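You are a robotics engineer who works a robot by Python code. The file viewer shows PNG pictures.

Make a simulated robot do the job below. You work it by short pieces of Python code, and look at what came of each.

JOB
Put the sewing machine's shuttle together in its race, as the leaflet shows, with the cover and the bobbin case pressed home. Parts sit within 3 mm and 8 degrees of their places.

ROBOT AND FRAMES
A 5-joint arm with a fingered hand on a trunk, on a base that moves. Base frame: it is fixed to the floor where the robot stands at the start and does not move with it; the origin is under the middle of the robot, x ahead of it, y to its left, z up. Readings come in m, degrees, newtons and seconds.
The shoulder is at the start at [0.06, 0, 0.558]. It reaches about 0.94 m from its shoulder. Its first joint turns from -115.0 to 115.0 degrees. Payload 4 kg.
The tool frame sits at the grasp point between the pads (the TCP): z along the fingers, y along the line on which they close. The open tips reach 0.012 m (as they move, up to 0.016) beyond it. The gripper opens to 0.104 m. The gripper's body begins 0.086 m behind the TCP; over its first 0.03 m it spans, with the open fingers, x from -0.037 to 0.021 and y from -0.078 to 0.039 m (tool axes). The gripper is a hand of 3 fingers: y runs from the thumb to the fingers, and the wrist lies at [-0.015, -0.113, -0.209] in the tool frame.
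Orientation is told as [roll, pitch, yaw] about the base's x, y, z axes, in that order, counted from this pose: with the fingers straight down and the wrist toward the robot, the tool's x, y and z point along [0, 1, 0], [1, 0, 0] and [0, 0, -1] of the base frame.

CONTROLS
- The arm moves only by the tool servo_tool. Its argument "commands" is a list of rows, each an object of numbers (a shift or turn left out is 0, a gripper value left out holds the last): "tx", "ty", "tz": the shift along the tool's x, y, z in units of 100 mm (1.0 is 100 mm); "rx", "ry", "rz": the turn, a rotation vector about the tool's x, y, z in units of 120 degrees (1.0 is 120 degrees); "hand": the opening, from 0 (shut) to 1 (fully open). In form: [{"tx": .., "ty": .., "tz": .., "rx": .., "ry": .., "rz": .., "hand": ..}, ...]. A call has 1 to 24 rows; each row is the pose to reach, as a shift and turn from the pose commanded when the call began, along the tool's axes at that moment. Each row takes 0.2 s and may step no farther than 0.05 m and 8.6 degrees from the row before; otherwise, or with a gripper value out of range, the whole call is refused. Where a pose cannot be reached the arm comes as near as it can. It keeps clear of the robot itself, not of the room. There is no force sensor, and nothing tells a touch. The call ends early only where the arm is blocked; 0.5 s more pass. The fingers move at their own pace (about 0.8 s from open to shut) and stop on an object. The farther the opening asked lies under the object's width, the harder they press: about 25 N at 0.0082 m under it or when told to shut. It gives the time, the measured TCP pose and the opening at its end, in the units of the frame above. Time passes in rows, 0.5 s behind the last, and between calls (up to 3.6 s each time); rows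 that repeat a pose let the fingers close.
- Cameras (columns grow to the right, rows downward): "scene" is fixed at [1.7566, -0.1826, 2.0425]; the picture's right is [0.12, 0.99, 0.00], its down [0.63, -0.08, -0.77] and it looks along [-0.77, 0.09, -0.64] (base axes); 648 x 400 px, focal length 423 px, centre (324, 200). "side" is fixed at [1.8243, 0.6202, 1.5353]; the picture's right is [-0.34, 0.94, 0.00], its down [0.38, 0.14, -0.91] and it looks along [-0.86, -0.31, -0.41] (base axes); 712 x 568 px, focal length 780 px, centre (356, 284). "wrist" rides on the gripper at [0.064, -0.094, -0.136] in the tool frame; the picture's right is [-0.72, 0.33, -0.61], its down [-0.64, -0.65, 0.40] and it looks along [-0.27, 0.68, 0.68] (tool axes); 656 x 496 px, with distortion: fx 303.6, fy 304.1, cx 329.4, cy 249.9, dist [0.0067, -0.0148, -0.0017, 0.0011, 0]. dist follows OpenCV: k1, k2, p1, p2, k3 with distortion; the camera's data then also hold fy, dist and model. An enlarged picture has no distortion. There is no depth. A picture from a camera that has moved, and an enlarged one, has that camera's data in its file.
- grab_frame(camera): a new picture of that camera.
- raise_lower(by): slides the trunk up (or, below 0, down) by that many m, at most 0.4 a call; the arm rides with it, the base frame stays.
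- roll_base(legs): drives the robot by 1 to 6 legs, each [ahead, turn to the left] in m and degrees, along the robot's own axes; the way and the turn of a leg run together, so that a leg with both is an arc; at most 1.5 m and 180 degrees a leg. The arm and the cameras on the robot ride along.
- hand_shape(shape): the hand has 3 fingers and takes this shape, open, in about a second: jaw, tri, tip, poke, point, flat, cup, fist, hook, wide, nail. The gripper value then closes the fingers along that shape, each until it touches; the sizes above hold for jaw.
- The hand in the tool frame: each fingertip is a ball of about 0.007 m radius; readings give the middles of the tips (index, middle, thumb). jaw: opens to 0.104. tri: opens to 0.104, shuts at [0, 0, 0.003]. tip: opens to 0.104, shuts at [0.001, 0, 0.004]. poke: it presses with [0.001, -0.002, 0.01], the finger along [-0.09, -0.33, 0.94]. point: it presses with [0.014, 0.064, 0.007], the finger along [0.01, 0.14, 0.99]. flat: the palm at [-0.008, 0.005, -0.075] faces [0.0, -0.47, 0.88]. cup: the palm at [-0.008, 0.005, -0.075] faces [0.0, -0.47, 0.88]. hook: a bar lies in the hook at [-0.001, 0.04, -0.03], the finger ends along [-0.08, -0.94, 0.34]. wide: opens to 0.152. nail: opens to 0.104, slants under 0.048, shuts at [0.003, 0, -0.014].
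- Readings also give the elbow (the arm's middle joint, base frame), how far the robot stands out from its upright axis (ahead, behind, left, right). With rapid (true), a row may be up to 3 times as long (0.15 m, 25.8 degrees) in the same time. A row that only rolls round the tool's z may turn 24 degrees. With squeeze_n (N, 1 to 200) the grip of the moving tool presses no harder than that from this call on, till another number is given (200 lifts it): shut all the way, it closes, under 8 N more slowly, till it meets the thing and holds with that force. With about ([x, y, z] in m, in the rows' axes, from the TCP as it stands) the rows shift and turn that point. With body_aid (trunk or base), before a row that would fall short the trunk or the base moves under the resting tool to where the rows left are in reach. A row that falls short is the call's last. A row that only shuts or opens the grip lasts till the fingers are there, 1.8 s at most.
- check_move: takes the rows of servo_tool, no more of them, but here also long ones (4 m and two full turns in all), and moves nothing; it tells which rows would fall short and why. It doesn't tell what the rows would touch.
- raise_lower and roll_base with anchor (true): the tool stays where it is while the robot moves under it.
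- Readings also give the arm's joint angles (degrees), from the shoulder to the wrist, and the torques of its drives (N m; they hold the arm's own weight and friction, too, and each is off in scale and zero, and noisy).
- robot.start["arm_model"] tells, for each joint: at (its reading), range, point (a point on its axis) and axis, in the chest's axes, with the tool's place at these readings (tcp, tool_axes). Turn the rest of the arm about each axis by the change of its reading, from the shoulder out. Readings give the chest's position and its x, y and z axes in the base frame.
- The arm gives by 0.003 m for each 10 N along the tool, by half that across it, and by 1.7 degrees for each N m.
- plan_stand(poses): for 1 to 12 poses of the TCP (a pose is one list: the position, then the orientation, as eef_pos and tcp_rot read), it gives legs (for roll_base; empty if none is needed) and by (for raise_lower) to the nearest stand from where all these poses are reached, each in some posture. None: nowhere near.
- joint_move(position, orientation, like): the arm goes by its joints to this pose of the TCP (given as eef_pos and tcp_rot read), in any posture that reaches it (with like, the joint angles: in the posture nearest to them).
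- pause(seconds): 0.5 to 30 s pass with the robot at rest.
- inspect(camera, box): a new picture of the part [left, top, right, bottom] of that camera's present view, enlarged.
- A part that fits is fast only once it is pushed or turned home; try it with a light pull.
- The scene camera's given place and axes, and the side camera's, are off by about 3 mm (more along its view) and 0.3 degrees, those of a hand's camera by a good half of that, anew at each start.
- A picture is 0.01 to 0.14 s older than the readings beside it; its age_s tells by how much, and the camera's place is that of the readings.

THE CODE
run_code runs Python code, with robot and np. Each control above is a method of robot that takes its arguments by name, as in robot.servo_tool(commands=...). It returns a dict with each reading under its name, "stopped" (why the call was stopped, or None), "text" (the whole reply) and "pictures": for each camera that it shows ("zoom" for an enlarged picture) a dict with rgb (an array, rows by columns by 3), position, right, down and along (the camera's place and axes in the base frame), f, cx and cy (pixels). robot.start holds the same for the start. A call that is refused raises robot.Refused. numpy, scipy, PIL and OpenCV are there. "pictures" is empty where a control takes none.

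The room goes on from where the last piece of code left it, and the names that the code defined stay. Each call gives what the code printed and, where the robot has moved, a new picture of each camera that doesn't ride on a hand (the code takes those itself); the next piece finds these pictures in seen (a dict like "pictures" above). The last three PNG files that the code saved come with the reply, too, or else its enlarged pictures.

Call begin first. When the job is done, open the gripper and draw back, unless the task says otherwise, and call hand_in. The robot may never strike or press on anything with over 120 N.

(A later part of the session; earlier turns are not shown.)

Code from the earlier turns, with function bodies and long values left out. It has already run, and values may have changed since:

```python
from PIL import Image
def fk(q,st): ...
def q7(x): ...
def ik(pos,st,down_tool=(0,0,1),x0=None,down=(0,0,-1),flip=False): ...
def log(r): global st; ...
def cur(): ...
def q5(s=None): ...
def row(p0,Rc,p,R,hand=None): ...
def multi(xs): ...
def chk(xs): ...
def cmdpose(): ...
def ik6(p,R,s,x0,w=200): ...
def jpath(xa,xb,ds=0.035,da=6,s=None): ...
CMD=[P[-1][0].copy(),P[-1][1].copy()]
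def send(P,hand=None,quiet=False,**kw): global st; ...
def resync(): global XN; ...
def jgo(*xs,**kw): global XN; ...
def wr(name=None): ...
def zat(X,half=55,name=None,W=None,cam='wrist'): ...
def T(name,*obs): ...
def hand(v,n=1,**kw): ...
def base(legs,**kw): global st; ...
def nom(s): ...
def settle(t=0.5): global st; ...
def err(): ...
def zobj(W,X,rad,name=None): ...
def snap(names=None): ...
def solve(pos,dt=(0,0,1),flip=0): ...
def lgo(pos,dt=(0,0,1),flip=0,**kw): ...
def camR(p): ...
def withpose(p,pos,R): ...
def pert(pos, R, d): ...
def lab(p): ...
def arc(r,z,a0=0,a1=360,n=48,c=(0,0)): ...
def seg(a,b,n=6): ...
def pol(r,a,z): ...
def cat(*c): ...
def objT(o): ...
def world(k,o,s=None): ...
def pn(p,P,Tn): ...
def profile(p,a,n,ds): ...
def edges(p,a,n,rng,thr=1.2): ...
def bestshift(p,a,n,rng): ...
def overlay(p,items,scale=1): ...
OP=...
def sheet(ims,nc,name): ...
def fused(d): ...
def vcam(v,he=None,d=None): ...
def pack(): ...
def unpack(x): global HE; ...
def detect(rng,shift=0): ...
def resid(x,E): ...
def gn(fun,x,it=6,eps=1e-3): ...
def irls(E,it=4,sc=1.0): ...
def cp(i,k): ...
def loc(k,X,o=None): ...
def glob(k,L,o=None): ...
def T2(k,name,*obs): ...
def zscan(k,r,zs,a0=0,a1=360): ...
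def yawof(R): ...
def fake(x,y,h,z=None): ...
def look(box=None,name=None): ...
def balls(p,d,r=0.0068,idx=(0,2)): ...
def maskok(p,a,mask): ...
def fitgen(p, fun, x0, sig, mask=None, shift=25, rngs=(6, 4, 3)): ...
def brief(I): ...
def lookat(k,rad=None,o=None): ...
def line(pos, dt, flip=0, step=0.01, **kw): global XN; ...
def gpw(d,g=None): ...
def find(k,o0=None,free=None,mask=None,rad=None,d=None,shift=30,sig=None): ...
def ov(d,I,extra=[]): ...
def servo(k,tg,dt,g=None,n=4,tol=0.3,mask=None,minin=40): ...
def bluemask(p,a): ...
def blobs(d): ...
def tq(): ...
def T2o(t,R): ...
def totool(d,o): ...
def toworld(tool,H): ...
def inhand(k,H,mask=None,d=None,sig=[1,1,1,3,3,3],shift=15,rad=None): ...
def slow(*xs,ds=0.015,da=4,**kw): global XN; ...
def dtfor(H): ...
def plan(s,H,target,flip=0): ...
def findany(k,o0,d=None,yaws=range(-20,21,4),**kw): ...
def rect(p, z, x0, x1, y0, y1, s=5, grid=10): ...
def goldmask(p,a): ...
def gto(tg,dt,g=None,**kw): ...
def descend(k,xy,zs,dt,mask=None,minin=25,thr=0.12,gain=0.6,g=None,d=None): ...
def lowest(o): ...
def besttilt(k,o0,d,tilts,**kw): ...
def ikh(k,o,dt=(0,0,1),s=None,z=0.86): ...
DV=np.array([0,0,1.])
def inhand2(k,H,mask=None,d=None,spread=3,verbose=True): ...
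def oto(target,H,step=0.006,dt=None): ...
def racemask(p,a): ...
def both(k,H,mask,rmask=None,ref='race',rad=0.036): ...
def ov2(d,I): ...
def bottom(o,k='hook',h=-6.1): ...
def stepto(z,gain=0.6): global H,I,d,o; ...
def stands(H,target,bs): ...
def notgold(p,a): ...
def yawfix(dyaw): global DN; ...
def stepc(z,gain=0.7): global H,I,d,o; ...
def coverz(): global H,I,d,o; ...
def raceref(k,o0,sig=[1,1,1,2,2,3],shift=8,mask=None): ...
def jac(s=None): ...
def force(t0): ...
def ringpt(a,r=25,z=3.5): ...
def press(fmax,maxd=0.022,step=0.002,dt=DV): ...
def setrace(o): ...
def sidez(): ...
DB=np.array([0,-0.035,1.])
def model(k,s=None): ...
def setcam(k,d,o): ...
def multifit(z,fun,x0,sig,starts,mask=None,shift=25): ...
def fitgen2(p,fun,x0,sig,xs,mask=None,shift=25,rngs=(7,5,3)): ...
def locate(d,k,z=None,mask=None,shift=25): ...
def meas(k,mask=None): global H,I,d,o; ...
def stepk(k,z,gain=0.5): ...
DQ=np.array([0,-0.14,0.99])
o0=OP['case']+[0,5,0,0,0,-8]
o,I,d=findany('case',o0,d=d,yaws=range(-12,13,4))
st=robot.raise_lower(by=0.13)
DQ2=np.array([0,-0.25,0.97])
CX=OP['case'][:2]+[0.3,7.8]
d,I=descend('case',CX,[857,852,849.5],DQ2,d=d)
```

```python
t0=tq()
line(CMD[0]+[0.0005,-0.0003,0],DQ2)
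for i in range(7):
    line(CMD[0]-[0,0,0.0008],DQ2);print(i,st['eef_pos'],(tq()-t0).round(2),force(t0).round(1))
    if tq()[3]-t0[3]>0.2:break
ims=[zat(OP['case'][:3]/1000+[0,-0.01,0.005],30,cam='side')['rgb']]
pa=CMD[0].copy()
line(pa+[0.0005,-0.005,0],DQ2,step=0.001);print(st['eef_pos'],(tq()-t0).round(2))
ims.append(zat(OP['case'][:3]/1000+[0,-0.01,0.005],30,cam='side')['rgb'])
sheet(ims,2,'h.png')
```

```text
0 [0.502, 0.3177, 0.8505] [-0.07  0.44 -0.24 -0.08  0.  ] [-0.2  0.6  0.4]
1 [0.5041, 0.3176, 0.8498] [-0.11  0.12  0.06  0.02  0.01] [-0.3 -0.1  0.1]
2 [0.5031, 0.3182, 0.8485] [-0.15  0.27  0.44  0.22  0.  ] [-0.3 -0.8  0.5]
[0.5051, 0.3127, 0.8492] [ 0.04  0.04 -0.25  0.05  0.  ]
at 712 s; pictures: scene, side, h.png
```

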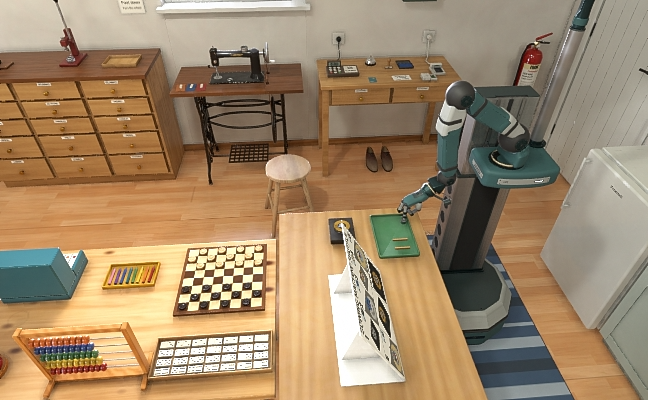

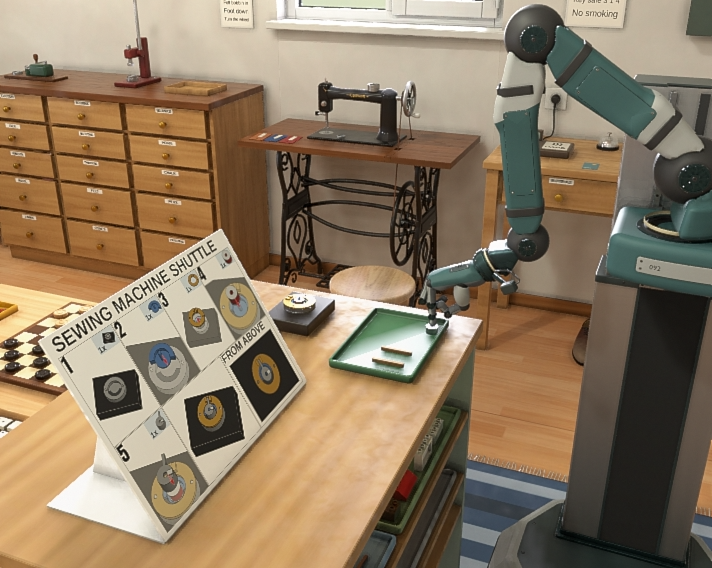

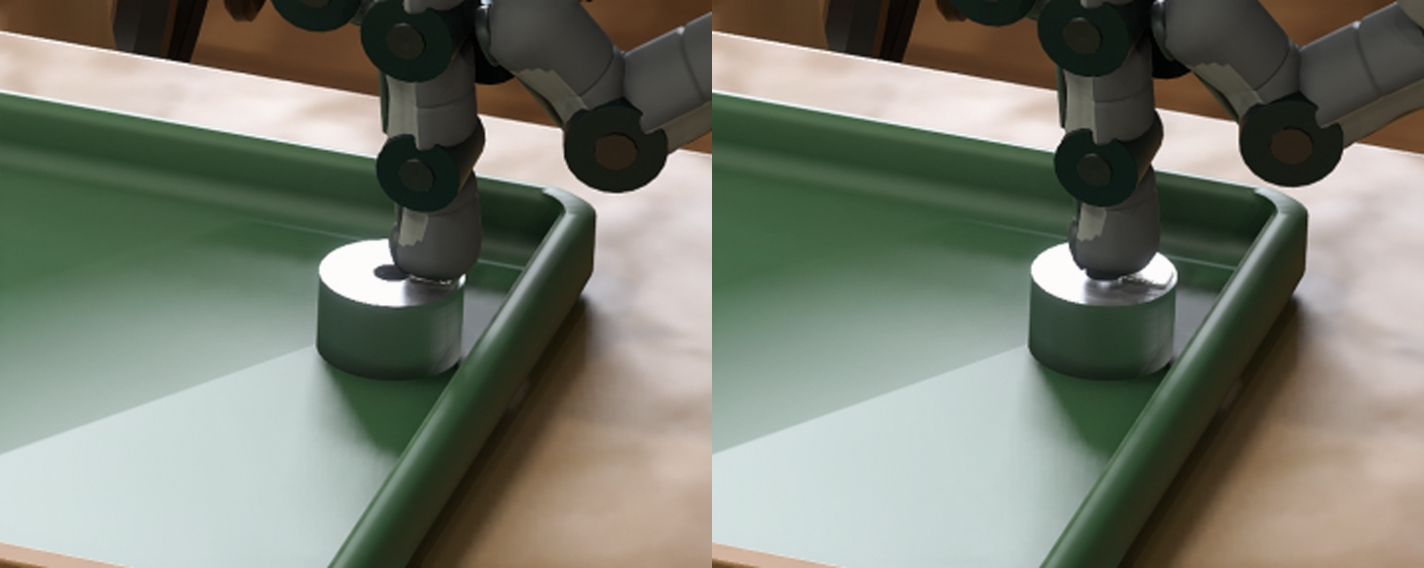

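```python
line(CMD[0]+[0,0,0.004],DQ2,step=0.002)
DQ3=np.array([0,-0.36,0.93])
print(ikh('case',[505,319],DQ3,None,0.853))
g=gpw(d)*1000
off=st['eef_pos']
CX=OP['case'][:2]+[0.3,8.3]
print(gto([CX[0]-1.5,CX[1],853.5],DQ3,step=0.003),st['joint angles'])
d=lookat('case');I=locate(d,'case');print((gpw(d)*1000).round(2),I['n'],I['inl'],I['med'],I['x'].round(1),tq())
d,I=descend('case',CX,[851,849.5],DQ3,d=d)
t0=tq()
for i in range(7):
    line(CMD[0]-[0,0,0.001],DQ3);print(i,st['eef_pos'],(tq()-t0).round(2),force(t0).round(1),st['fingertips'][0])
    if tq()[3]-t0[3]>0.6:break
ims=[zat(OP['case'][:3]/1000+[0,-0.01,0.005],30,cam='side')['rgb']]
pa=CMD[0].copy()
line(pa+[0.0005,-0.005,0],DQ3,step=0.001);print(st['eef_pos'],(tq()-t0).round(2),force(t0).round(1))
ims.append(zat(OP['case'][:3]/1000+[0,-0.01,0.005],30,cam='side')['rgb'])
sheet(ims,2,'i.png')
```

```text
(array([ 80.4,  50.9, 145.2, -74.2,  -0. ]), np.float64(-83.8), np.float64(0.0))
True [80.8, 50.2, 0.0, 145.8, 0.0, -74.3, -0.1]
[503.16 318.92 854.48] 66 60 0.15 [ 0.2  0.7  0.4 -0.   0.  -0. ] [  0.02 -13.83   0.29  -0.87   0.09]
851 [504.43 317.03 850.62] 54 49 0.16 [  0.11 -13.55   0.29  -0.9    0.09]
849.5 [504.48 318.76 849.13] 47 42 0.14 [  0.06 -13.72   0.29  -0.91   0.1 ]
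0 [0.504, 0.3193, 0.8508] [ 0.12  0.38 -0.21 -0.05  0.  ] [0.1 0.5 0.3] [0.0014, -0.0004, 0.0023]
1 [0.5028, 0.3201, 0.8488] [-0.25 -0.16  0.31  0.12  0.01] [-0.5 -0.7  0. ] [0.0014, -0.0004, 0.0023]
2 [0.5028, 0.3202, 0.8487] [ 0.41  1.38  0.07  0.51 -0.06] [0.8 0.7 3.4] [0.0014, -0.0004, 0.0023]
3 [0.5027, 0.3203, 0.8486] [ 0.14  1.67  0.25  0.48 -0.06] [0.4 0.3 3. ] [0.0022, 0.0007, 0.0022]
4 [0.5028, 0.3205, 0.8484] [-0.11  3.3   0.37  1.37 -0.1 ] [-0.4  1.2  8.6] [0.0022, 0.0007, 0.0022]
[0.5033, 0.315, 0.8484] [ 0.37  1.85 -0.49  0.6  -0.12] [0.9 2.4 5.4]
at 720 s; pictures: scene, side, i.png
```

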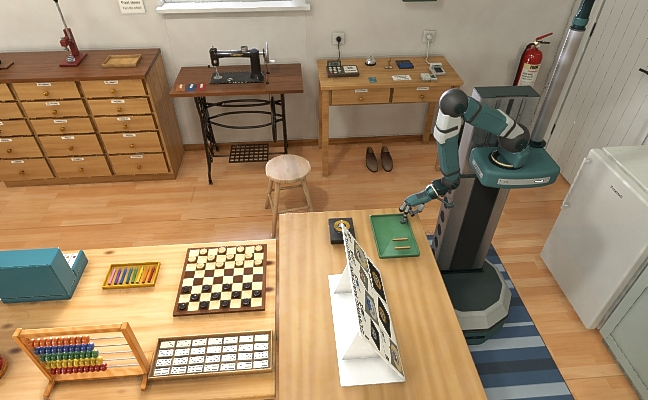

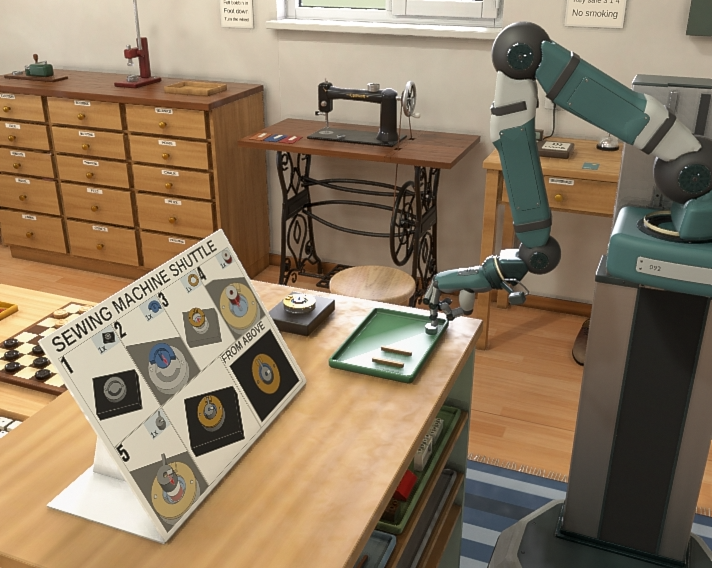

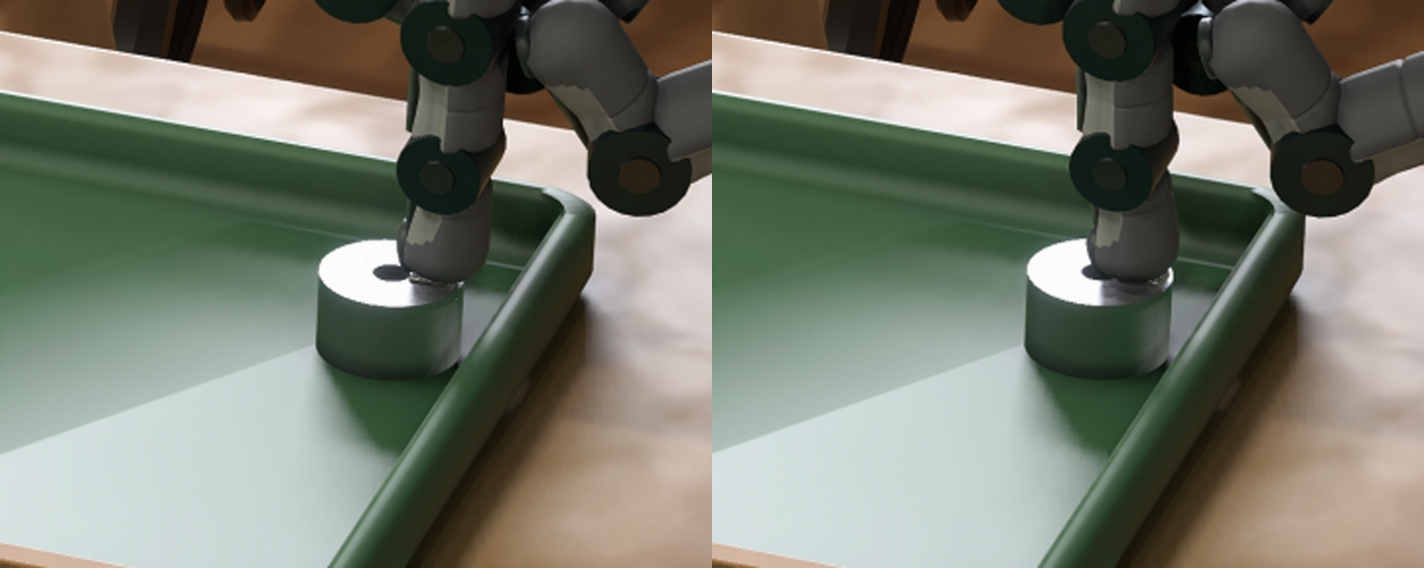

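```python
line(CMD[0]+[0,0,0.009],DQ3,step=0.002)
d=lookat('case');setcam('case',d,OP['case']);o,I,d=find('case',d=d,sig=[2,2,.1,.001,.001,2]);print(o.round(2),I['n'],I['inl'],I['med'])
print(ikh('case',[505,331],DQ2,None,0.853))
CX=OP['case'][:2]+[0.6,20]
print(gto([CX[0]-1,CX[1],853.5],DQ2,step=0.003),st['joint angles'])
d=lookat('case');I=locate(d,'case');print((gpw(d)*1000).round(2),I['n'],I['inl'],I['med'],I['x'].round(1),tq())
d,I=descend('case',CX,[849.5,847,845.6],DQ2,d=d)
Image.fromarray(ov(d,I)).save('j.png')
z=zat(OP['case'][:3]/1000+[0,0,0.005],30,'k.png',cam='side')
```

```text
[505.44 305.69 838.81   0.     0.   178.7 ] 57 52 0.17
(array([ 80.2,  46. , 146.2, -63.6,  -0. ]), np.float64(-83.6), np.float64(0.0))
True [80.5, 45.4, 0.0, 146.4, 0.0, -63.5, 0.0]
[503.92 331.56 852.57] 52 47 0.33 [-0.2  2.8 -1.1 -0.   0.  -0. ] [  0.07 -13.04  -0.27  -0.85   0.08]
849.5 [505.25 330.41 849.97] 46 42 0.32 [  0.08 -13.24  -0.16  -0.83   0.08]
847 [505.07 329.94 845.59] 42 33 0.35 [  0.02 -13.5   -0.11  -0.83   0.09]
845.6 [505.04 329.81 845.53] 45 35 0.35 [  0.07 -13.24  -0.13  -0.83   0.09]
at 728 s; pictures: scene, side, j.png, k.png
```

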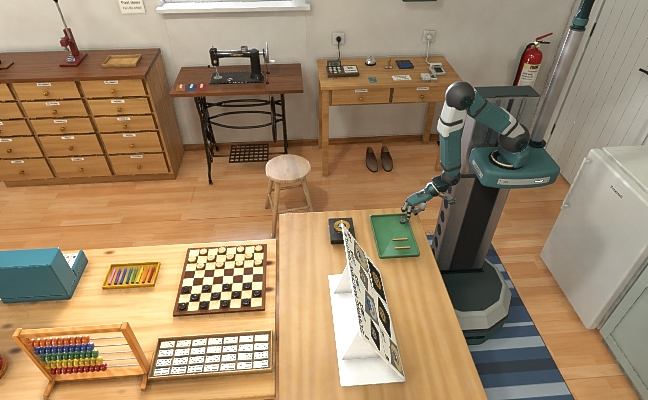

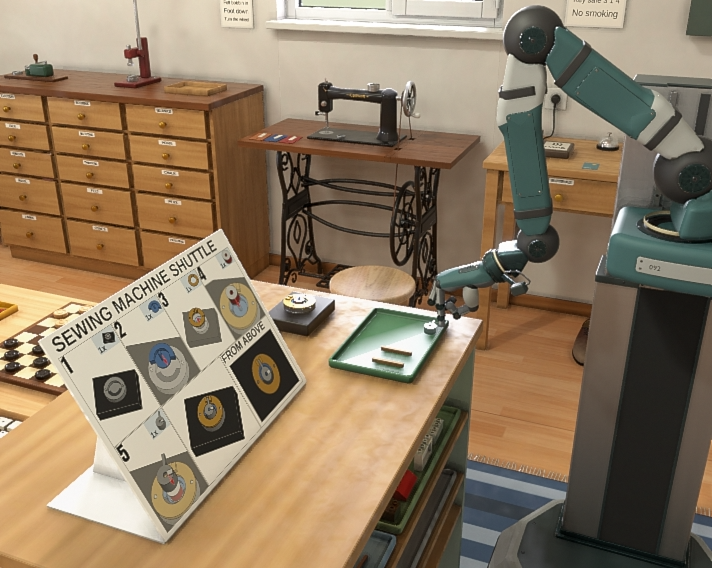

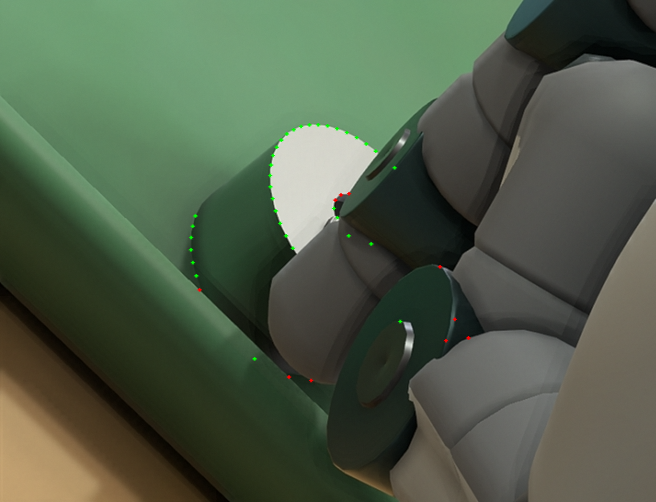

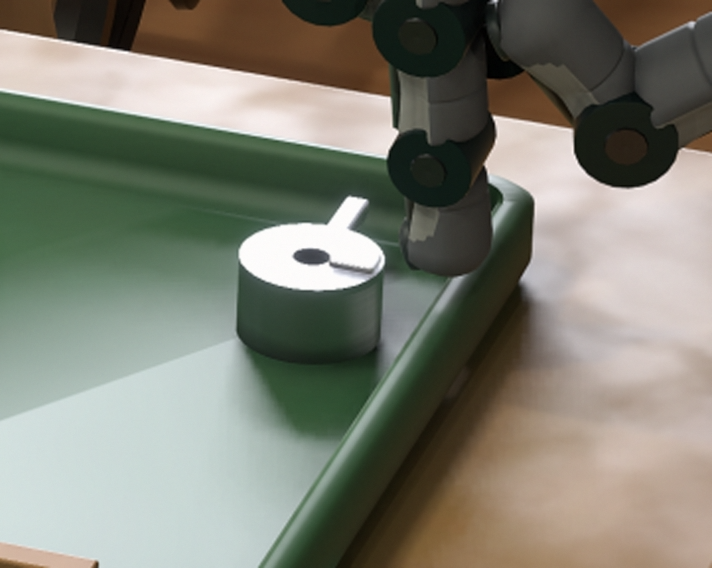

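```python
OP['case']=np.array([505.3,305.7,838.8,0,0,178.7])
t0=tq();pa=CMD[0].copy();ims=[]
for dy in [9,16]:
    line(pa+[0.0003,-dy/1000,-0.0003],DQ2,step=0.0012);print(st['eef_pos'],(tq()-t0).round(2),force(t0).round(1))
    ims.append(zat(OP['case'][:3]/1000+[0,-0.01,0.005],30,cam='side')['rgb'])
    if abs(tq()[3]-t0[3])>0.4:break
sheet(ims,2,'l.png')
```

```text
[0.5033, 0.3197, 0.8503] [ 0.17  0.22 -0.38  0.12 -0.03] [0.3 1.2 1.9]
[0.504, 0.3119, 0.8495] [ 0.33 -0.31 -0.51  0.09 -0.04] [0.7 1.4 1.7]
at 731 s; pictures: scene, side, l.png
```

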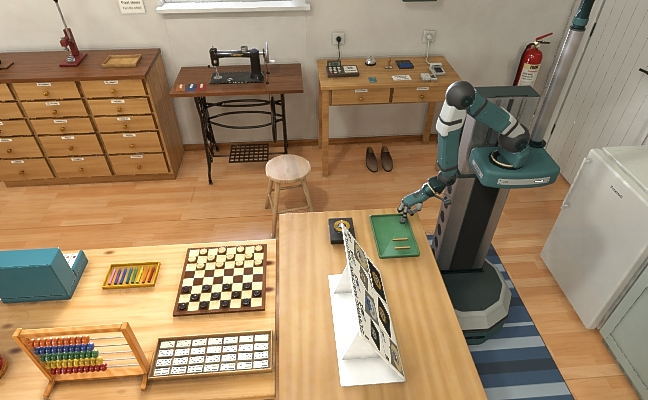

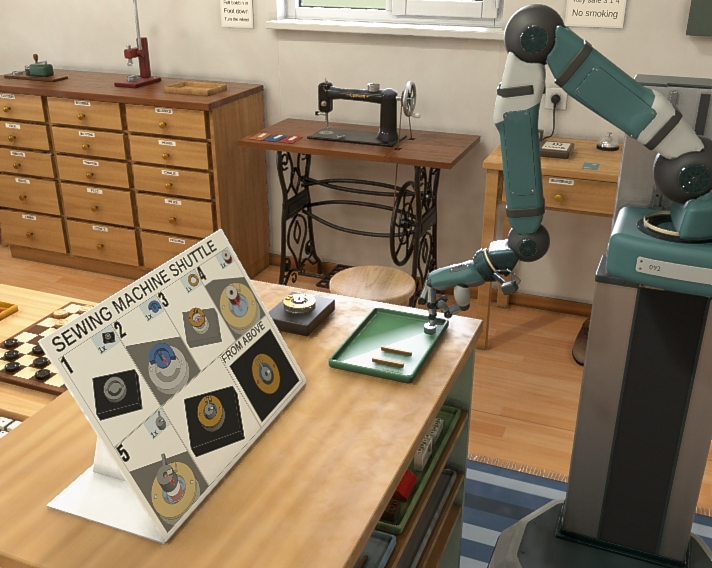

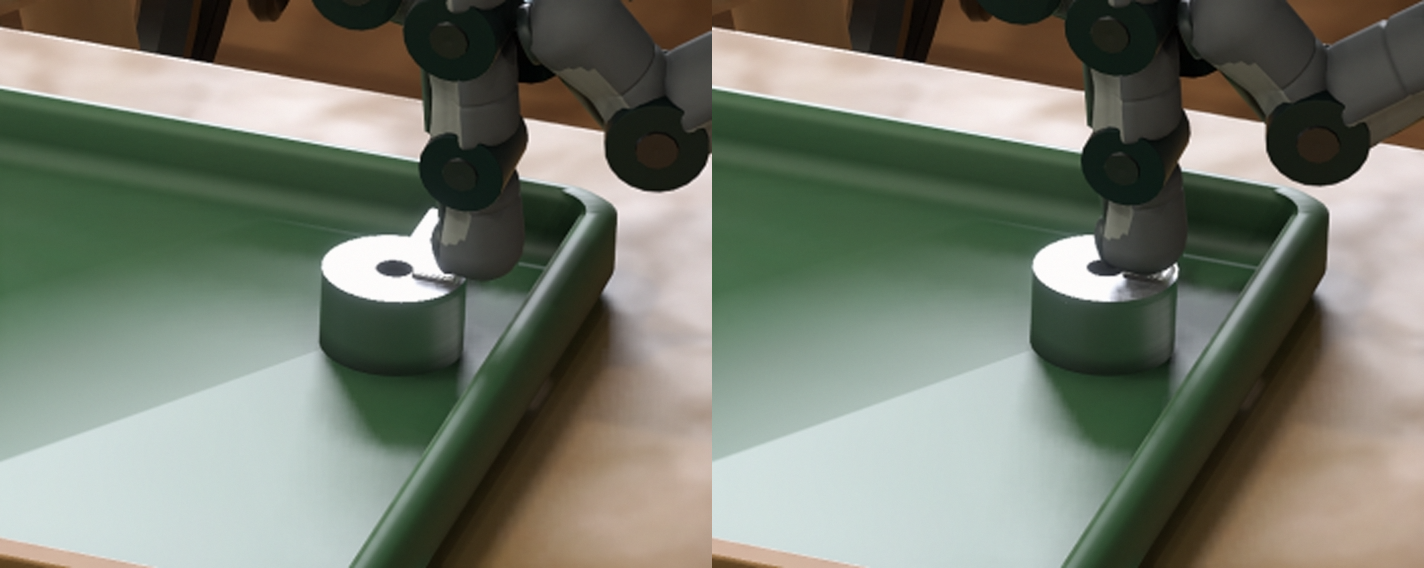

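```python
line(CMD[0]+[0,0,0.003],DQ2,step=0.002)
line(pa+[0.0005,-0.001,0.003],DQ2,step=0.003)
t0=tq()
for i in range(7):
    line(CMD[0]-[0,0,0.001],DQ2);print(i,st['eef_pos'],(tq()-t0).round(2),force(t0).round(1))
    if tq()[3]-t0[3]>0.2 or (st['eef_pos'][2]<0.8462 and i>4):break
z=zat(OP['case'][:3]/1000+[0,0,0.005],30,'m.png',cam='side')
```

```text
0 [0.5038, 0.3293, 0.8519] [ 0.06  0.29 -0.21 -0.14  0.01] [ 0.   0.4 -0.2]
1 [0.5052, 0.3277, 0.85] [ 0.16  0.34 -0.19 -0.15 -0.01] [ 0.4  0.4 -0.3]
2 [0.5032, 0.3274, 0.8499] [-0.15  0.49 -0.17 -0.06  0.02] [-0.5  0.4  0.4]
3 [0.5047, 0.3282, 0.8481] [ 0.16  0.46 -0.12 -0.17 -0.01] [ 0.4  0.3 -0.5]
4 [0.5035, 0.3268, 0.847] [ 0.2   0.35 -0.13 -0.14 -0.01] [ 0.5  0.3 -0.3]
5 [0.5039, 0.3271, 0.8466] [ 0.18  0.28 -0.12 -0.16 -0.01] [ 0.4  0.2 -0.5]
6 [0.5039, 0.3271, 0.8466] [ 0.06  0.02  0.08 -0.08  0.  ] [ 0.2 -0.3 -0.7]
at 737 s; pictures: scene, side, m.png
```

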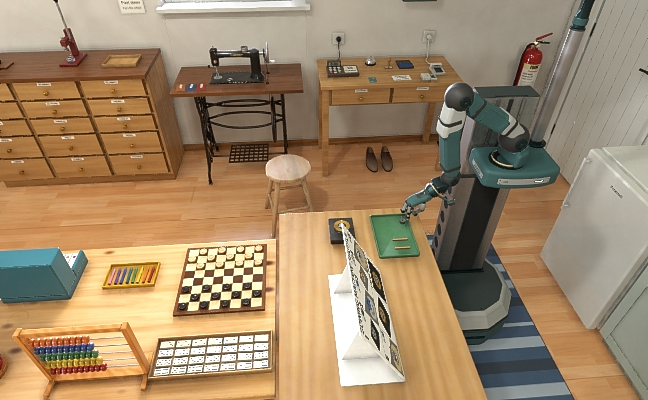

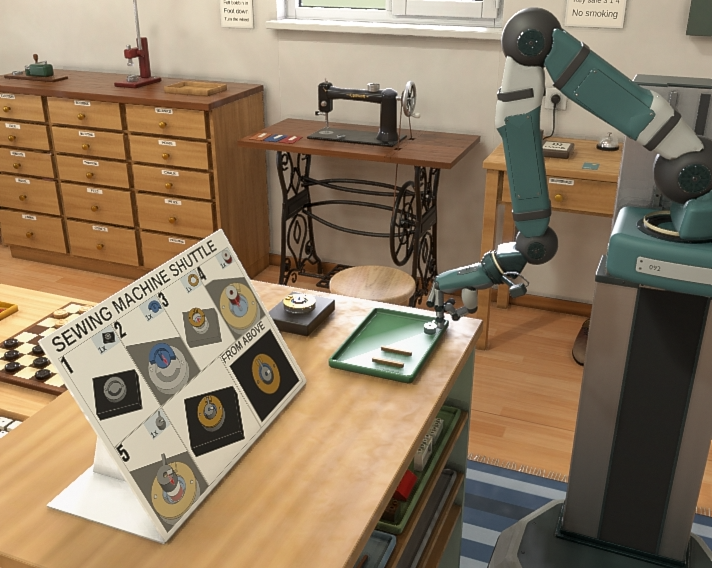

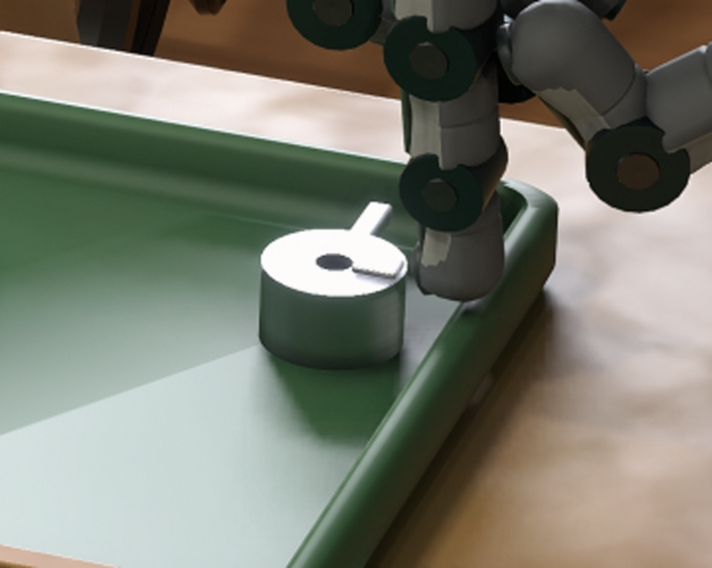

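```python
t0=tq();pb=CMD[0].copy();ims=[]
for dy,dz in [(4,-0.3),(9,2),(16,5)]:
    line(pb+[0.0003,-dy/1000,-dz/1000],DQ2,step=0.0012);print(st['eef_pos'],(tq()-t0).round(2),force(t0).round(1))
    ims.append(zat(OP['case'][:3]/1000+[0,-0.01,0.005],30,cam='side')['rgb'])
    if abs(tq()[3]-t0[3])>0.4:break
sheet(ims,2,'n.png')
```

```text
[0.5045, 0.3234, 0.8483] [-0.21 -0.24 -0.14  0.07  0.01] [-0.5  0.3  0.7]
[0.5043, 0.3189, 0.8442] [ 0.19  0.2  -0.4  -0.08 -0.02] [0.4 1.  0.7]
[0.5055, 0.3122, 0.8406] [ 0.13 -0.01 -0.47  0.    0.  ] [0.  1.2 1.2]
at 741 s; pictures: scene, side, n.png
```

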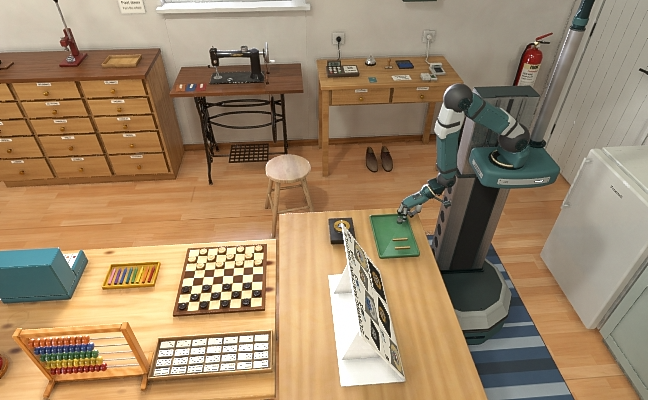

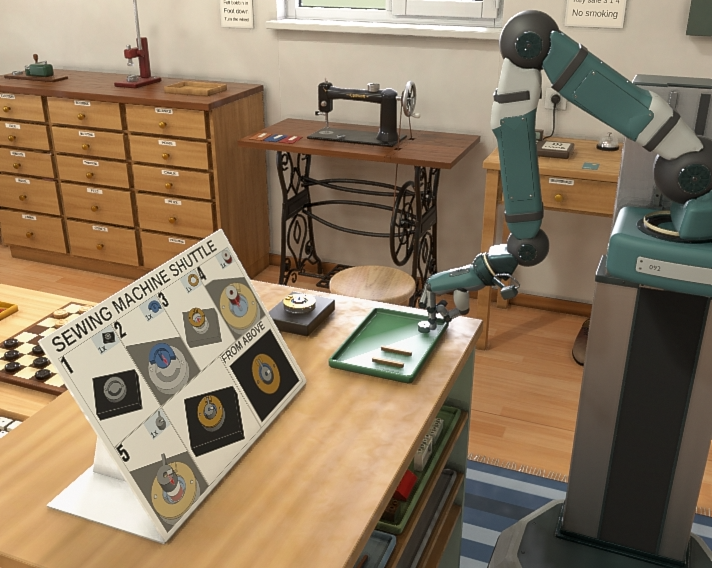

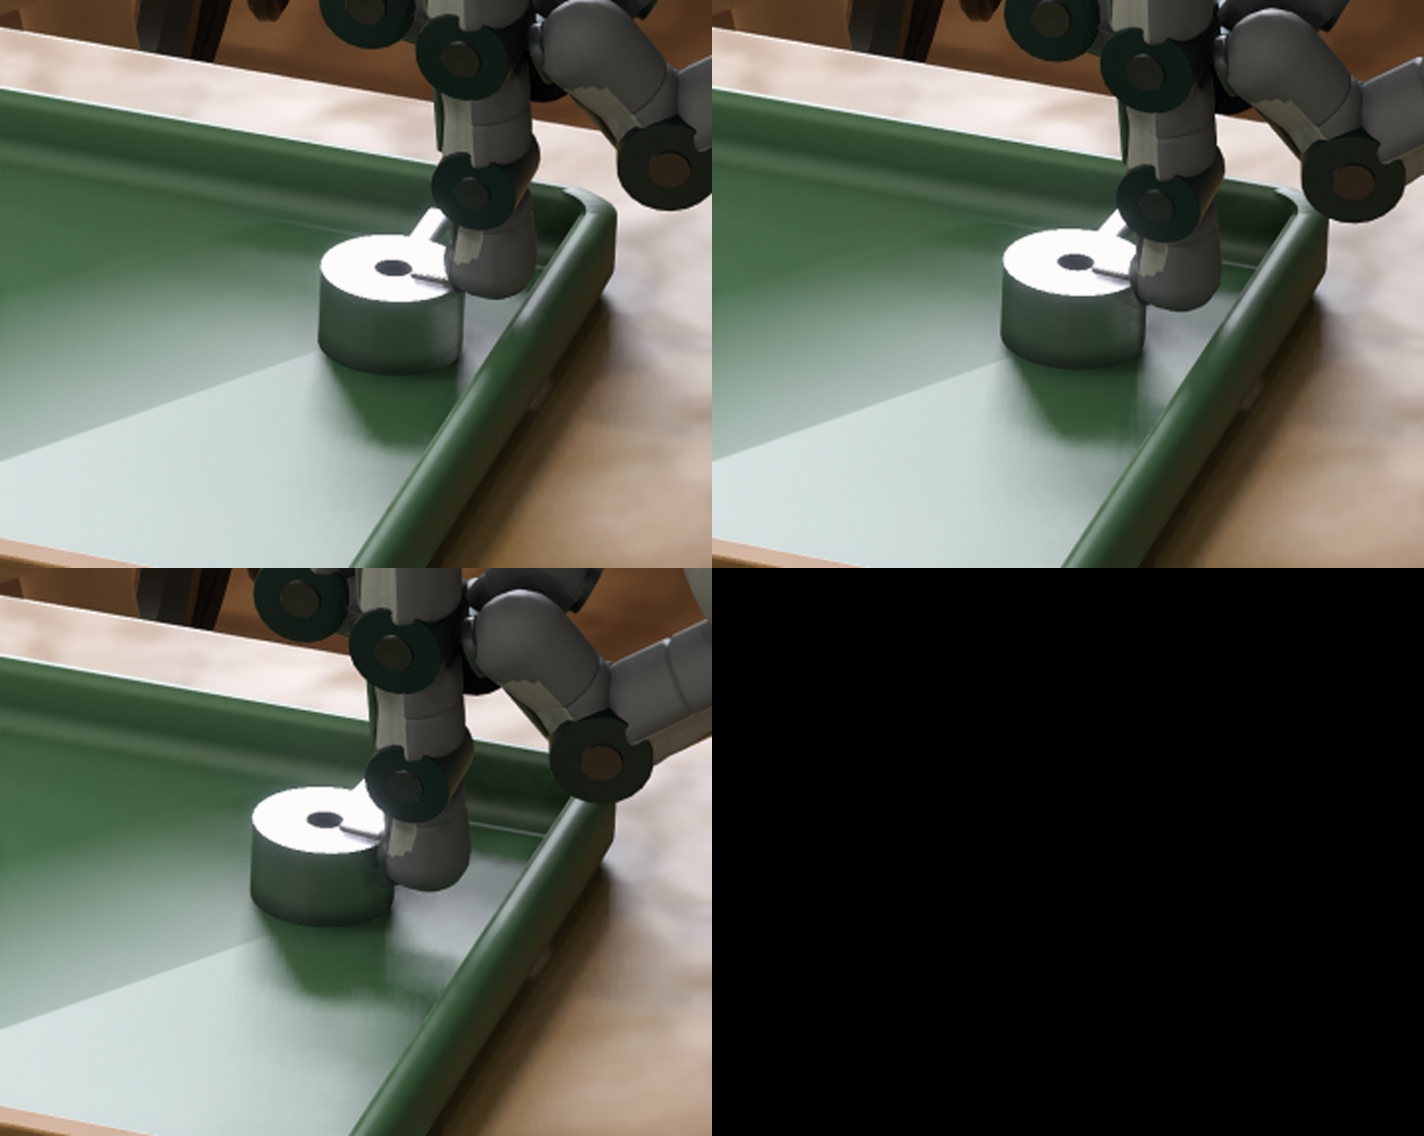

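```python
pc=CMD[0].copy()
line(pc+[-0.003,0.001,-0.002],DQ2,step=0.002)
line(pc+[-0.002,-0.018,-0.002],DQ2,step=0.0015);print(st['eef_pos'],(tq()-t0).round(2))
z=zat(OP['case'][:3]/1000+[0,-0.025,0.005],30,'o.png',cam='side')
line(CMD[0]+[0,0.004,0.0],DQ2,step=0.002)
line(CMD[0]+[0,0.002,0.02],DQ2,step=0.005)
line([0.492,0.255,0.885],DQ,step=0.008)
o0=np.array([503,275,838.8,0,0,178.])
d=lookat('case',0.04,o=o0);setcam('case',d,o0);Image.fromarray(d['z']['rgb']).save('p.png')
o,I,d=findany('case',o0,d=d,yaws=range(-20,21,4),shift=60);print(o.round(2),I['n'],I['inl'],I['med'])
Image.fromarray(ov(d,I)).save('p.png')
```

```text
[0.5041, 0.2935, 0.8401] [ 0.58 -0.63 -0.36 -0.09 -0.04]
[500.86 274.59 839.24   0.    -0.   159.24] 92 86 0.12
at 749 s; pictures: scene, side, o.png, p.png
```

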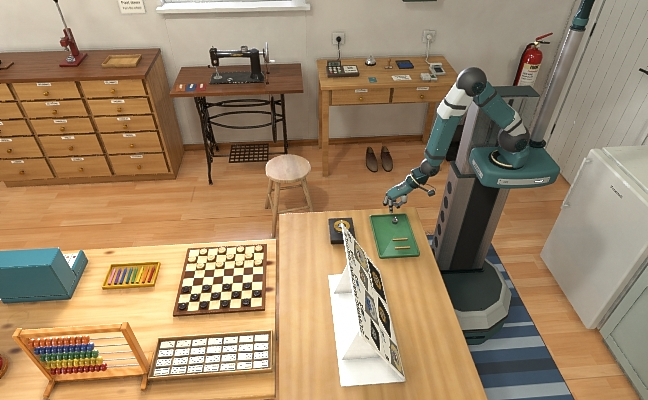

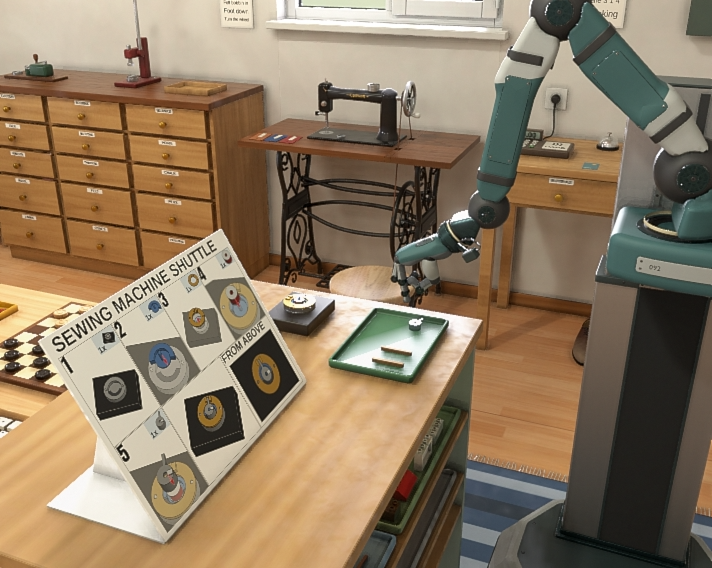

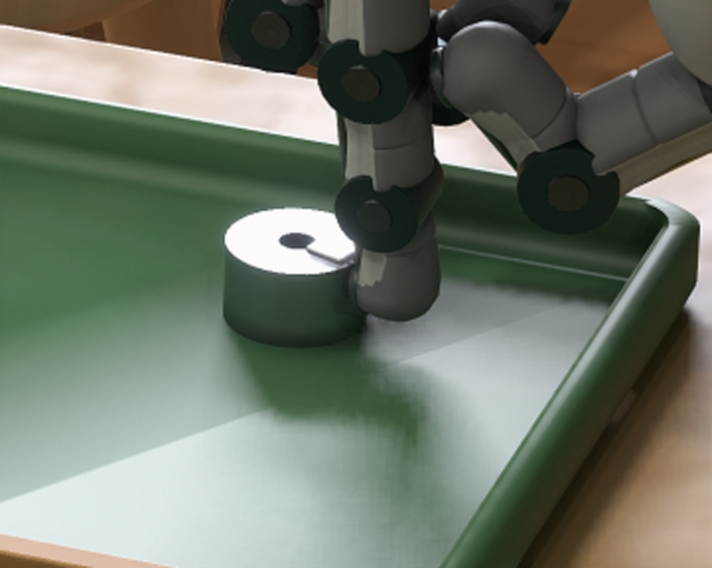

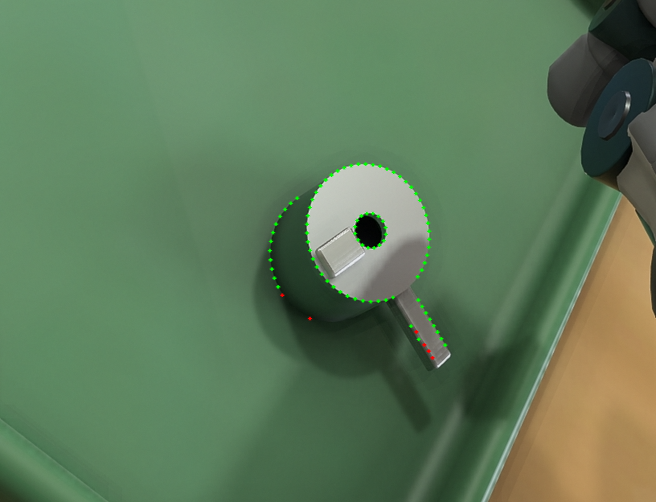

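```python
OP['case']=np.r_[o[:2],838.8,0,0,o[5]]
def hornpath(th0,th1,c,gap=3.5,s=21.5,e=7.0):
    u=lambda t:np.array([np.cos(np.radians(t)),np.sin(np.radians(t))]);n=lambda t:u(t-90)
    C=c-e*u(th0);P=[C+(s+e)*u(th0)+(8.9+gap)*n(th0)]
    for t in np.linspace(th0,th1,4):P.append(C+(s+e)*u(t)+8.9*n(t))
    return np.array(P)
P=hornpath(o[5],195,o[:2]);print(P.round(1))
gto([*P[0],856],DQ,step=0.008)
d=lookat('case');I=locate(d,'case');print((gpw(d)*1000).round(2),I['n'],I['inl'],I['med'],I['x'].round(1),tq(),st['eef_pos'])
t0=tq()
for zz in [846,841,837]:
    gto([*P[0],zz],DQ,step=0.003);print(st['eef_pos'],(tq()-t0).round(2))
    if tq()[3]-t0[3]>0.25:break
z=zat(OP['case'][:3]/1000+[0,0.005,0.005],30,'q.png',cam='side')
d=lookat('case',0.035);Image.fromarray(d['z']['rgb']).save('r.png')
```

```text
[[485.2 293.8]
 [483.9 290.5]
 [480.6 285.3]
 [478.5 279.5]
 [477.6 273.3]]
[485.23 293.74 856.23] 78 74 0.16 [ 0.7  0.4  0.4 -0.   0.  -0. ] [  0.03 -13.91  -1.65  -0.74   0.08] [0.4838, 0.295, 0.8591]
[0.4837, 0.2958, 0.8468] [ 0.21  0.44  0.01 -0.03 -0.01]
[0.4842, 0.2953, 0.8436] [ 0.08  0.45  0.18 -0.1  -0.01]
[0.4829, 0.2954, 0.8394] [ 0.07 -0.07  0.22 -0.09  0.  ]
at 755 s; pictures: scene, side, q.png, r.png
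```

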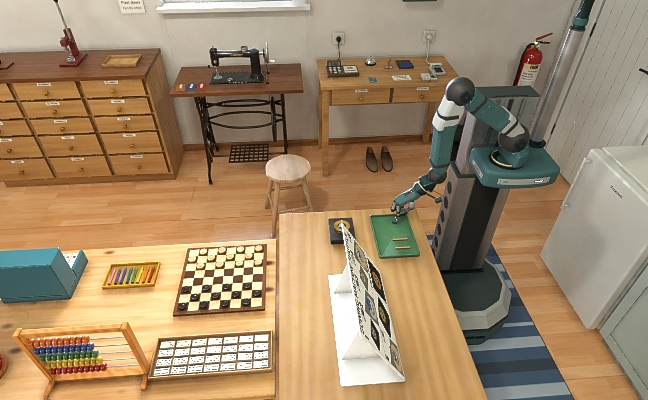

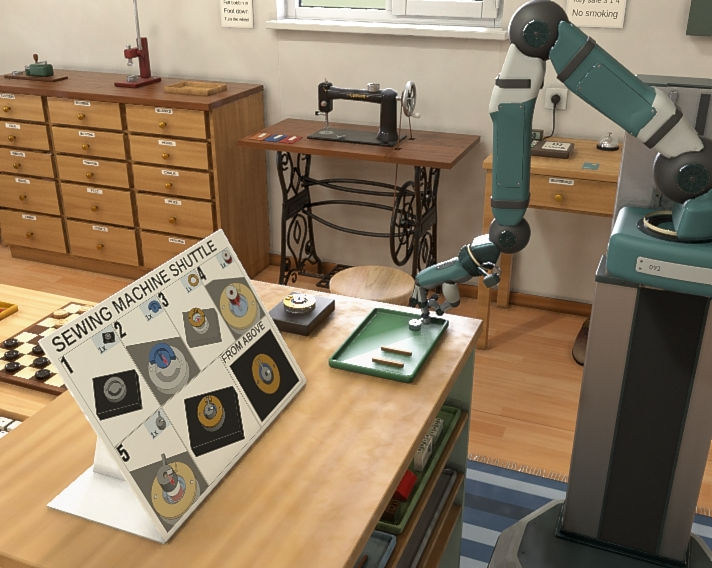

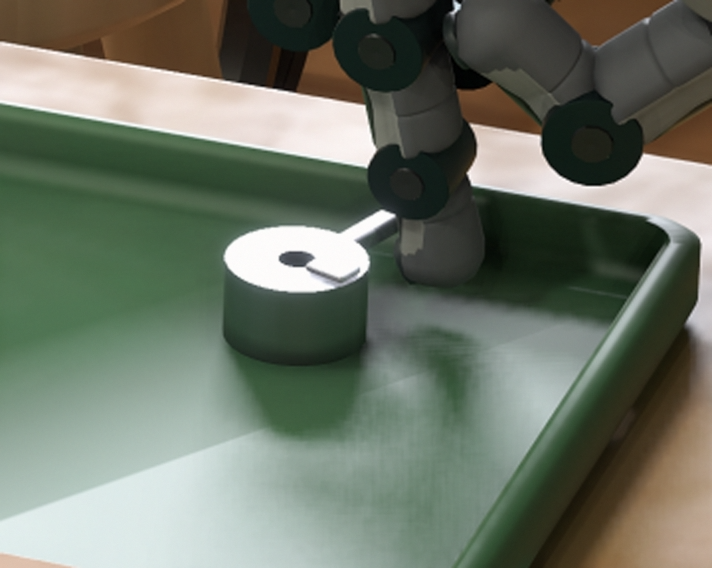

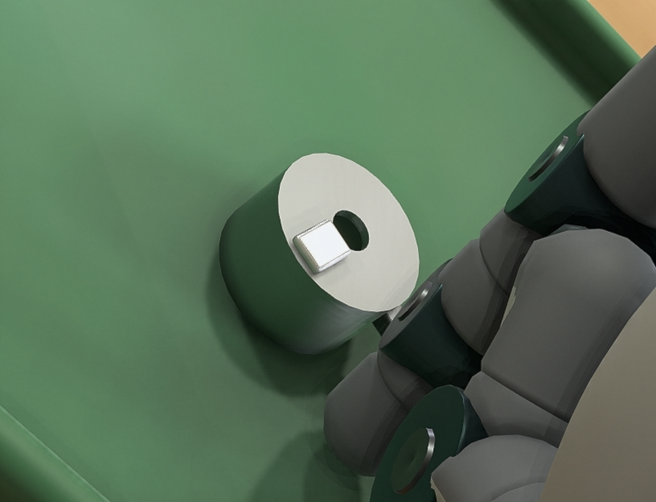

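```python
for p in P[1:]:
    gto([*p,836.5],DQ,step=0.0015);print(st['eef_pos'],(tq()-t0).round(2))
    if abs(tq()[3]-t0[3])>0.4:break
z=zat(OP['case'][:3]/1000+[0,0.0,0.005],30,'s.png',cam='side')
line(CMD[0]+[0,0.003,0.0],DQ,step=0.002)
line(CMD[0]+[0,0.001,0.02],DQ,step=0.005)
line([0.487,0.250,0.885],DQ,step=0.008)
o0=np.array([501,270,838.8,0,0,195.])
d=lookat('case',0.035,o=o0);setcam('case',d,o0)
o,I,d=findany('case',o0,d=d,yaws=range(-20,21,4),shift=60);print(o.round(2),I['n'],I['inl'],I['med'])
Image.fromarray(ov(d,I)).save('t.png')
```

```text
[0.4814, 0.2917, 0.8394] [ 0.15 -0.12  0.23  0.04 -0.01]
[0.4779, 0.287, 0.8394] [-0.14 -0.04  0.03  0.04  0.01]
[0.4753, 0.2801, 0.8391] [ 0.1  -0.13  0.04  0.02 -0.02]
[0.4755, 0.2742, 0.8395] [-0.08 -0.14 -0.2   0.06  0.02]
[499.13 269.7  838.32   0.    -0.   195.31] 95 93 0.21
at 763 s; pictures: scene, side, s.png, t.png
```

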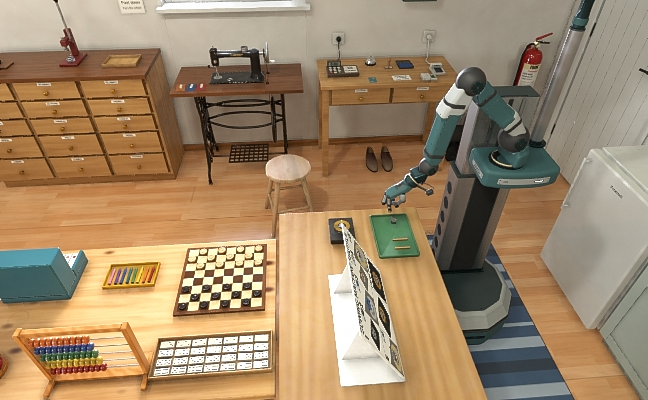

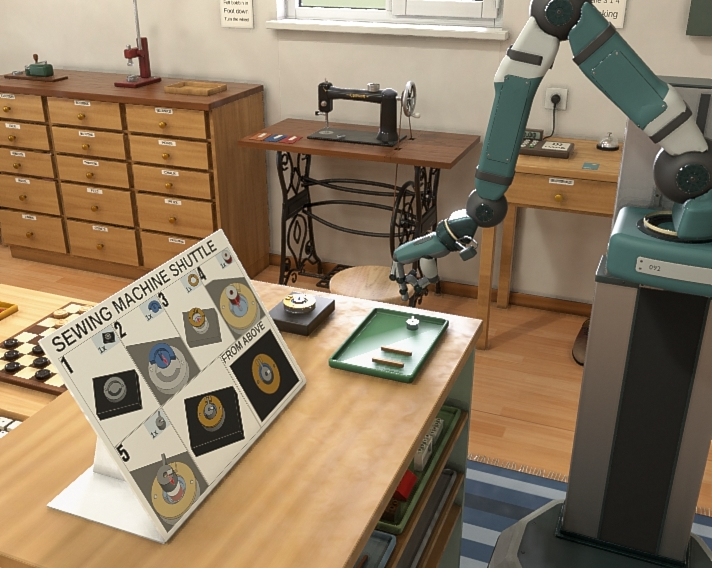

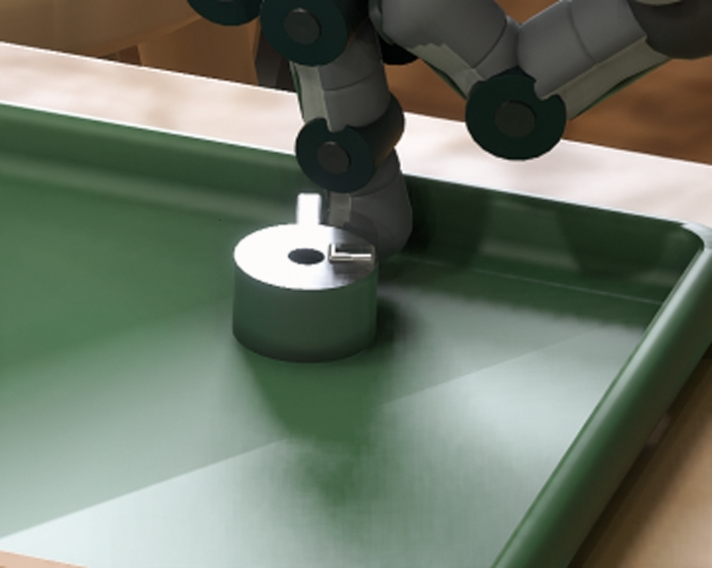

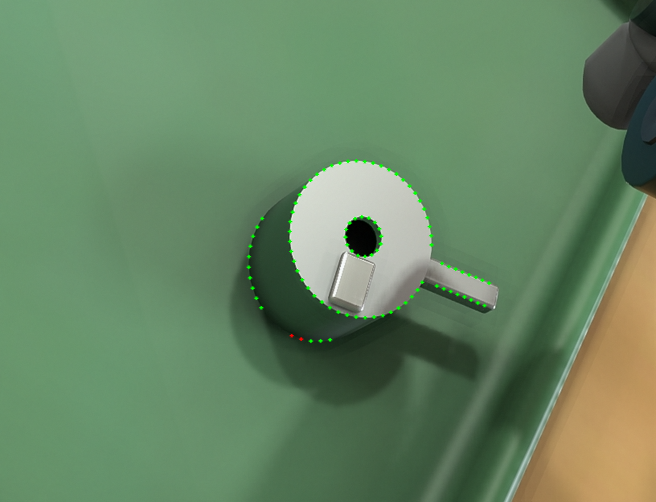

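```python
OP['case']=np.r_[o[:2],838.8,0,0,o[5]]
line([0.49,0.25,1.04],DV,step=0.02)
st=robot.raise_lower(by=-0.13);print(st['chest position'],st['eef_pos'],st['stopped'])
base([[0.03,0]]);resync()
st=robot.hand_shape(shape='tri');hand(0.32,4,squeeze_n=200);print(st['fingertips'],st['opening'])
print(ikh('case',OP['case'],DB,None,0.84))
```

```text
[0.3852, 0.7258, 1.0439] [0.4898, 0.2493, 0.9109] None
{'stopped': None, 'time': 768.6, 'eef_pos': [0.5196, 0.2482, 0.9106], 'tcp_rot': [0.1, -0.1, -86.6], 'opening': 0.0, 'joint angles': [83.0, 11.5, 0.0, 128.7, 0.0, 2.7, 0.1], 'robot x, y, heading': [0.4149, 0.7175, -3.4], 'chest position': [0.4156, 0.7226, 1.0437]}
[[0.9982, -0.0596, 0.0004], [0.0596, 0.9982, 0.0], [-0.0004, 0.0, 1.0]] ['stands out: [0.286, 0.286, 0.326, 0.513]']
resync [0.5199 0.2476 0.9155] [  0.0542  -0.0542 -86.4744] [ 83.0406  10.9251 128.6024   3.4189   0.0287] 0.047497755260690194
[[0.0088, 0.0232, 0.0038], [-0.0089, 0.0242, 0.004], [-0.0003, -0.0238, 0.0024]] 0.0343
(array([ 85.5,  19.3, 136.1, -14.4,  -0. ]), np.float64(-89.0), np.float64(0.0))
at 772 s; pictures: scene, side
```

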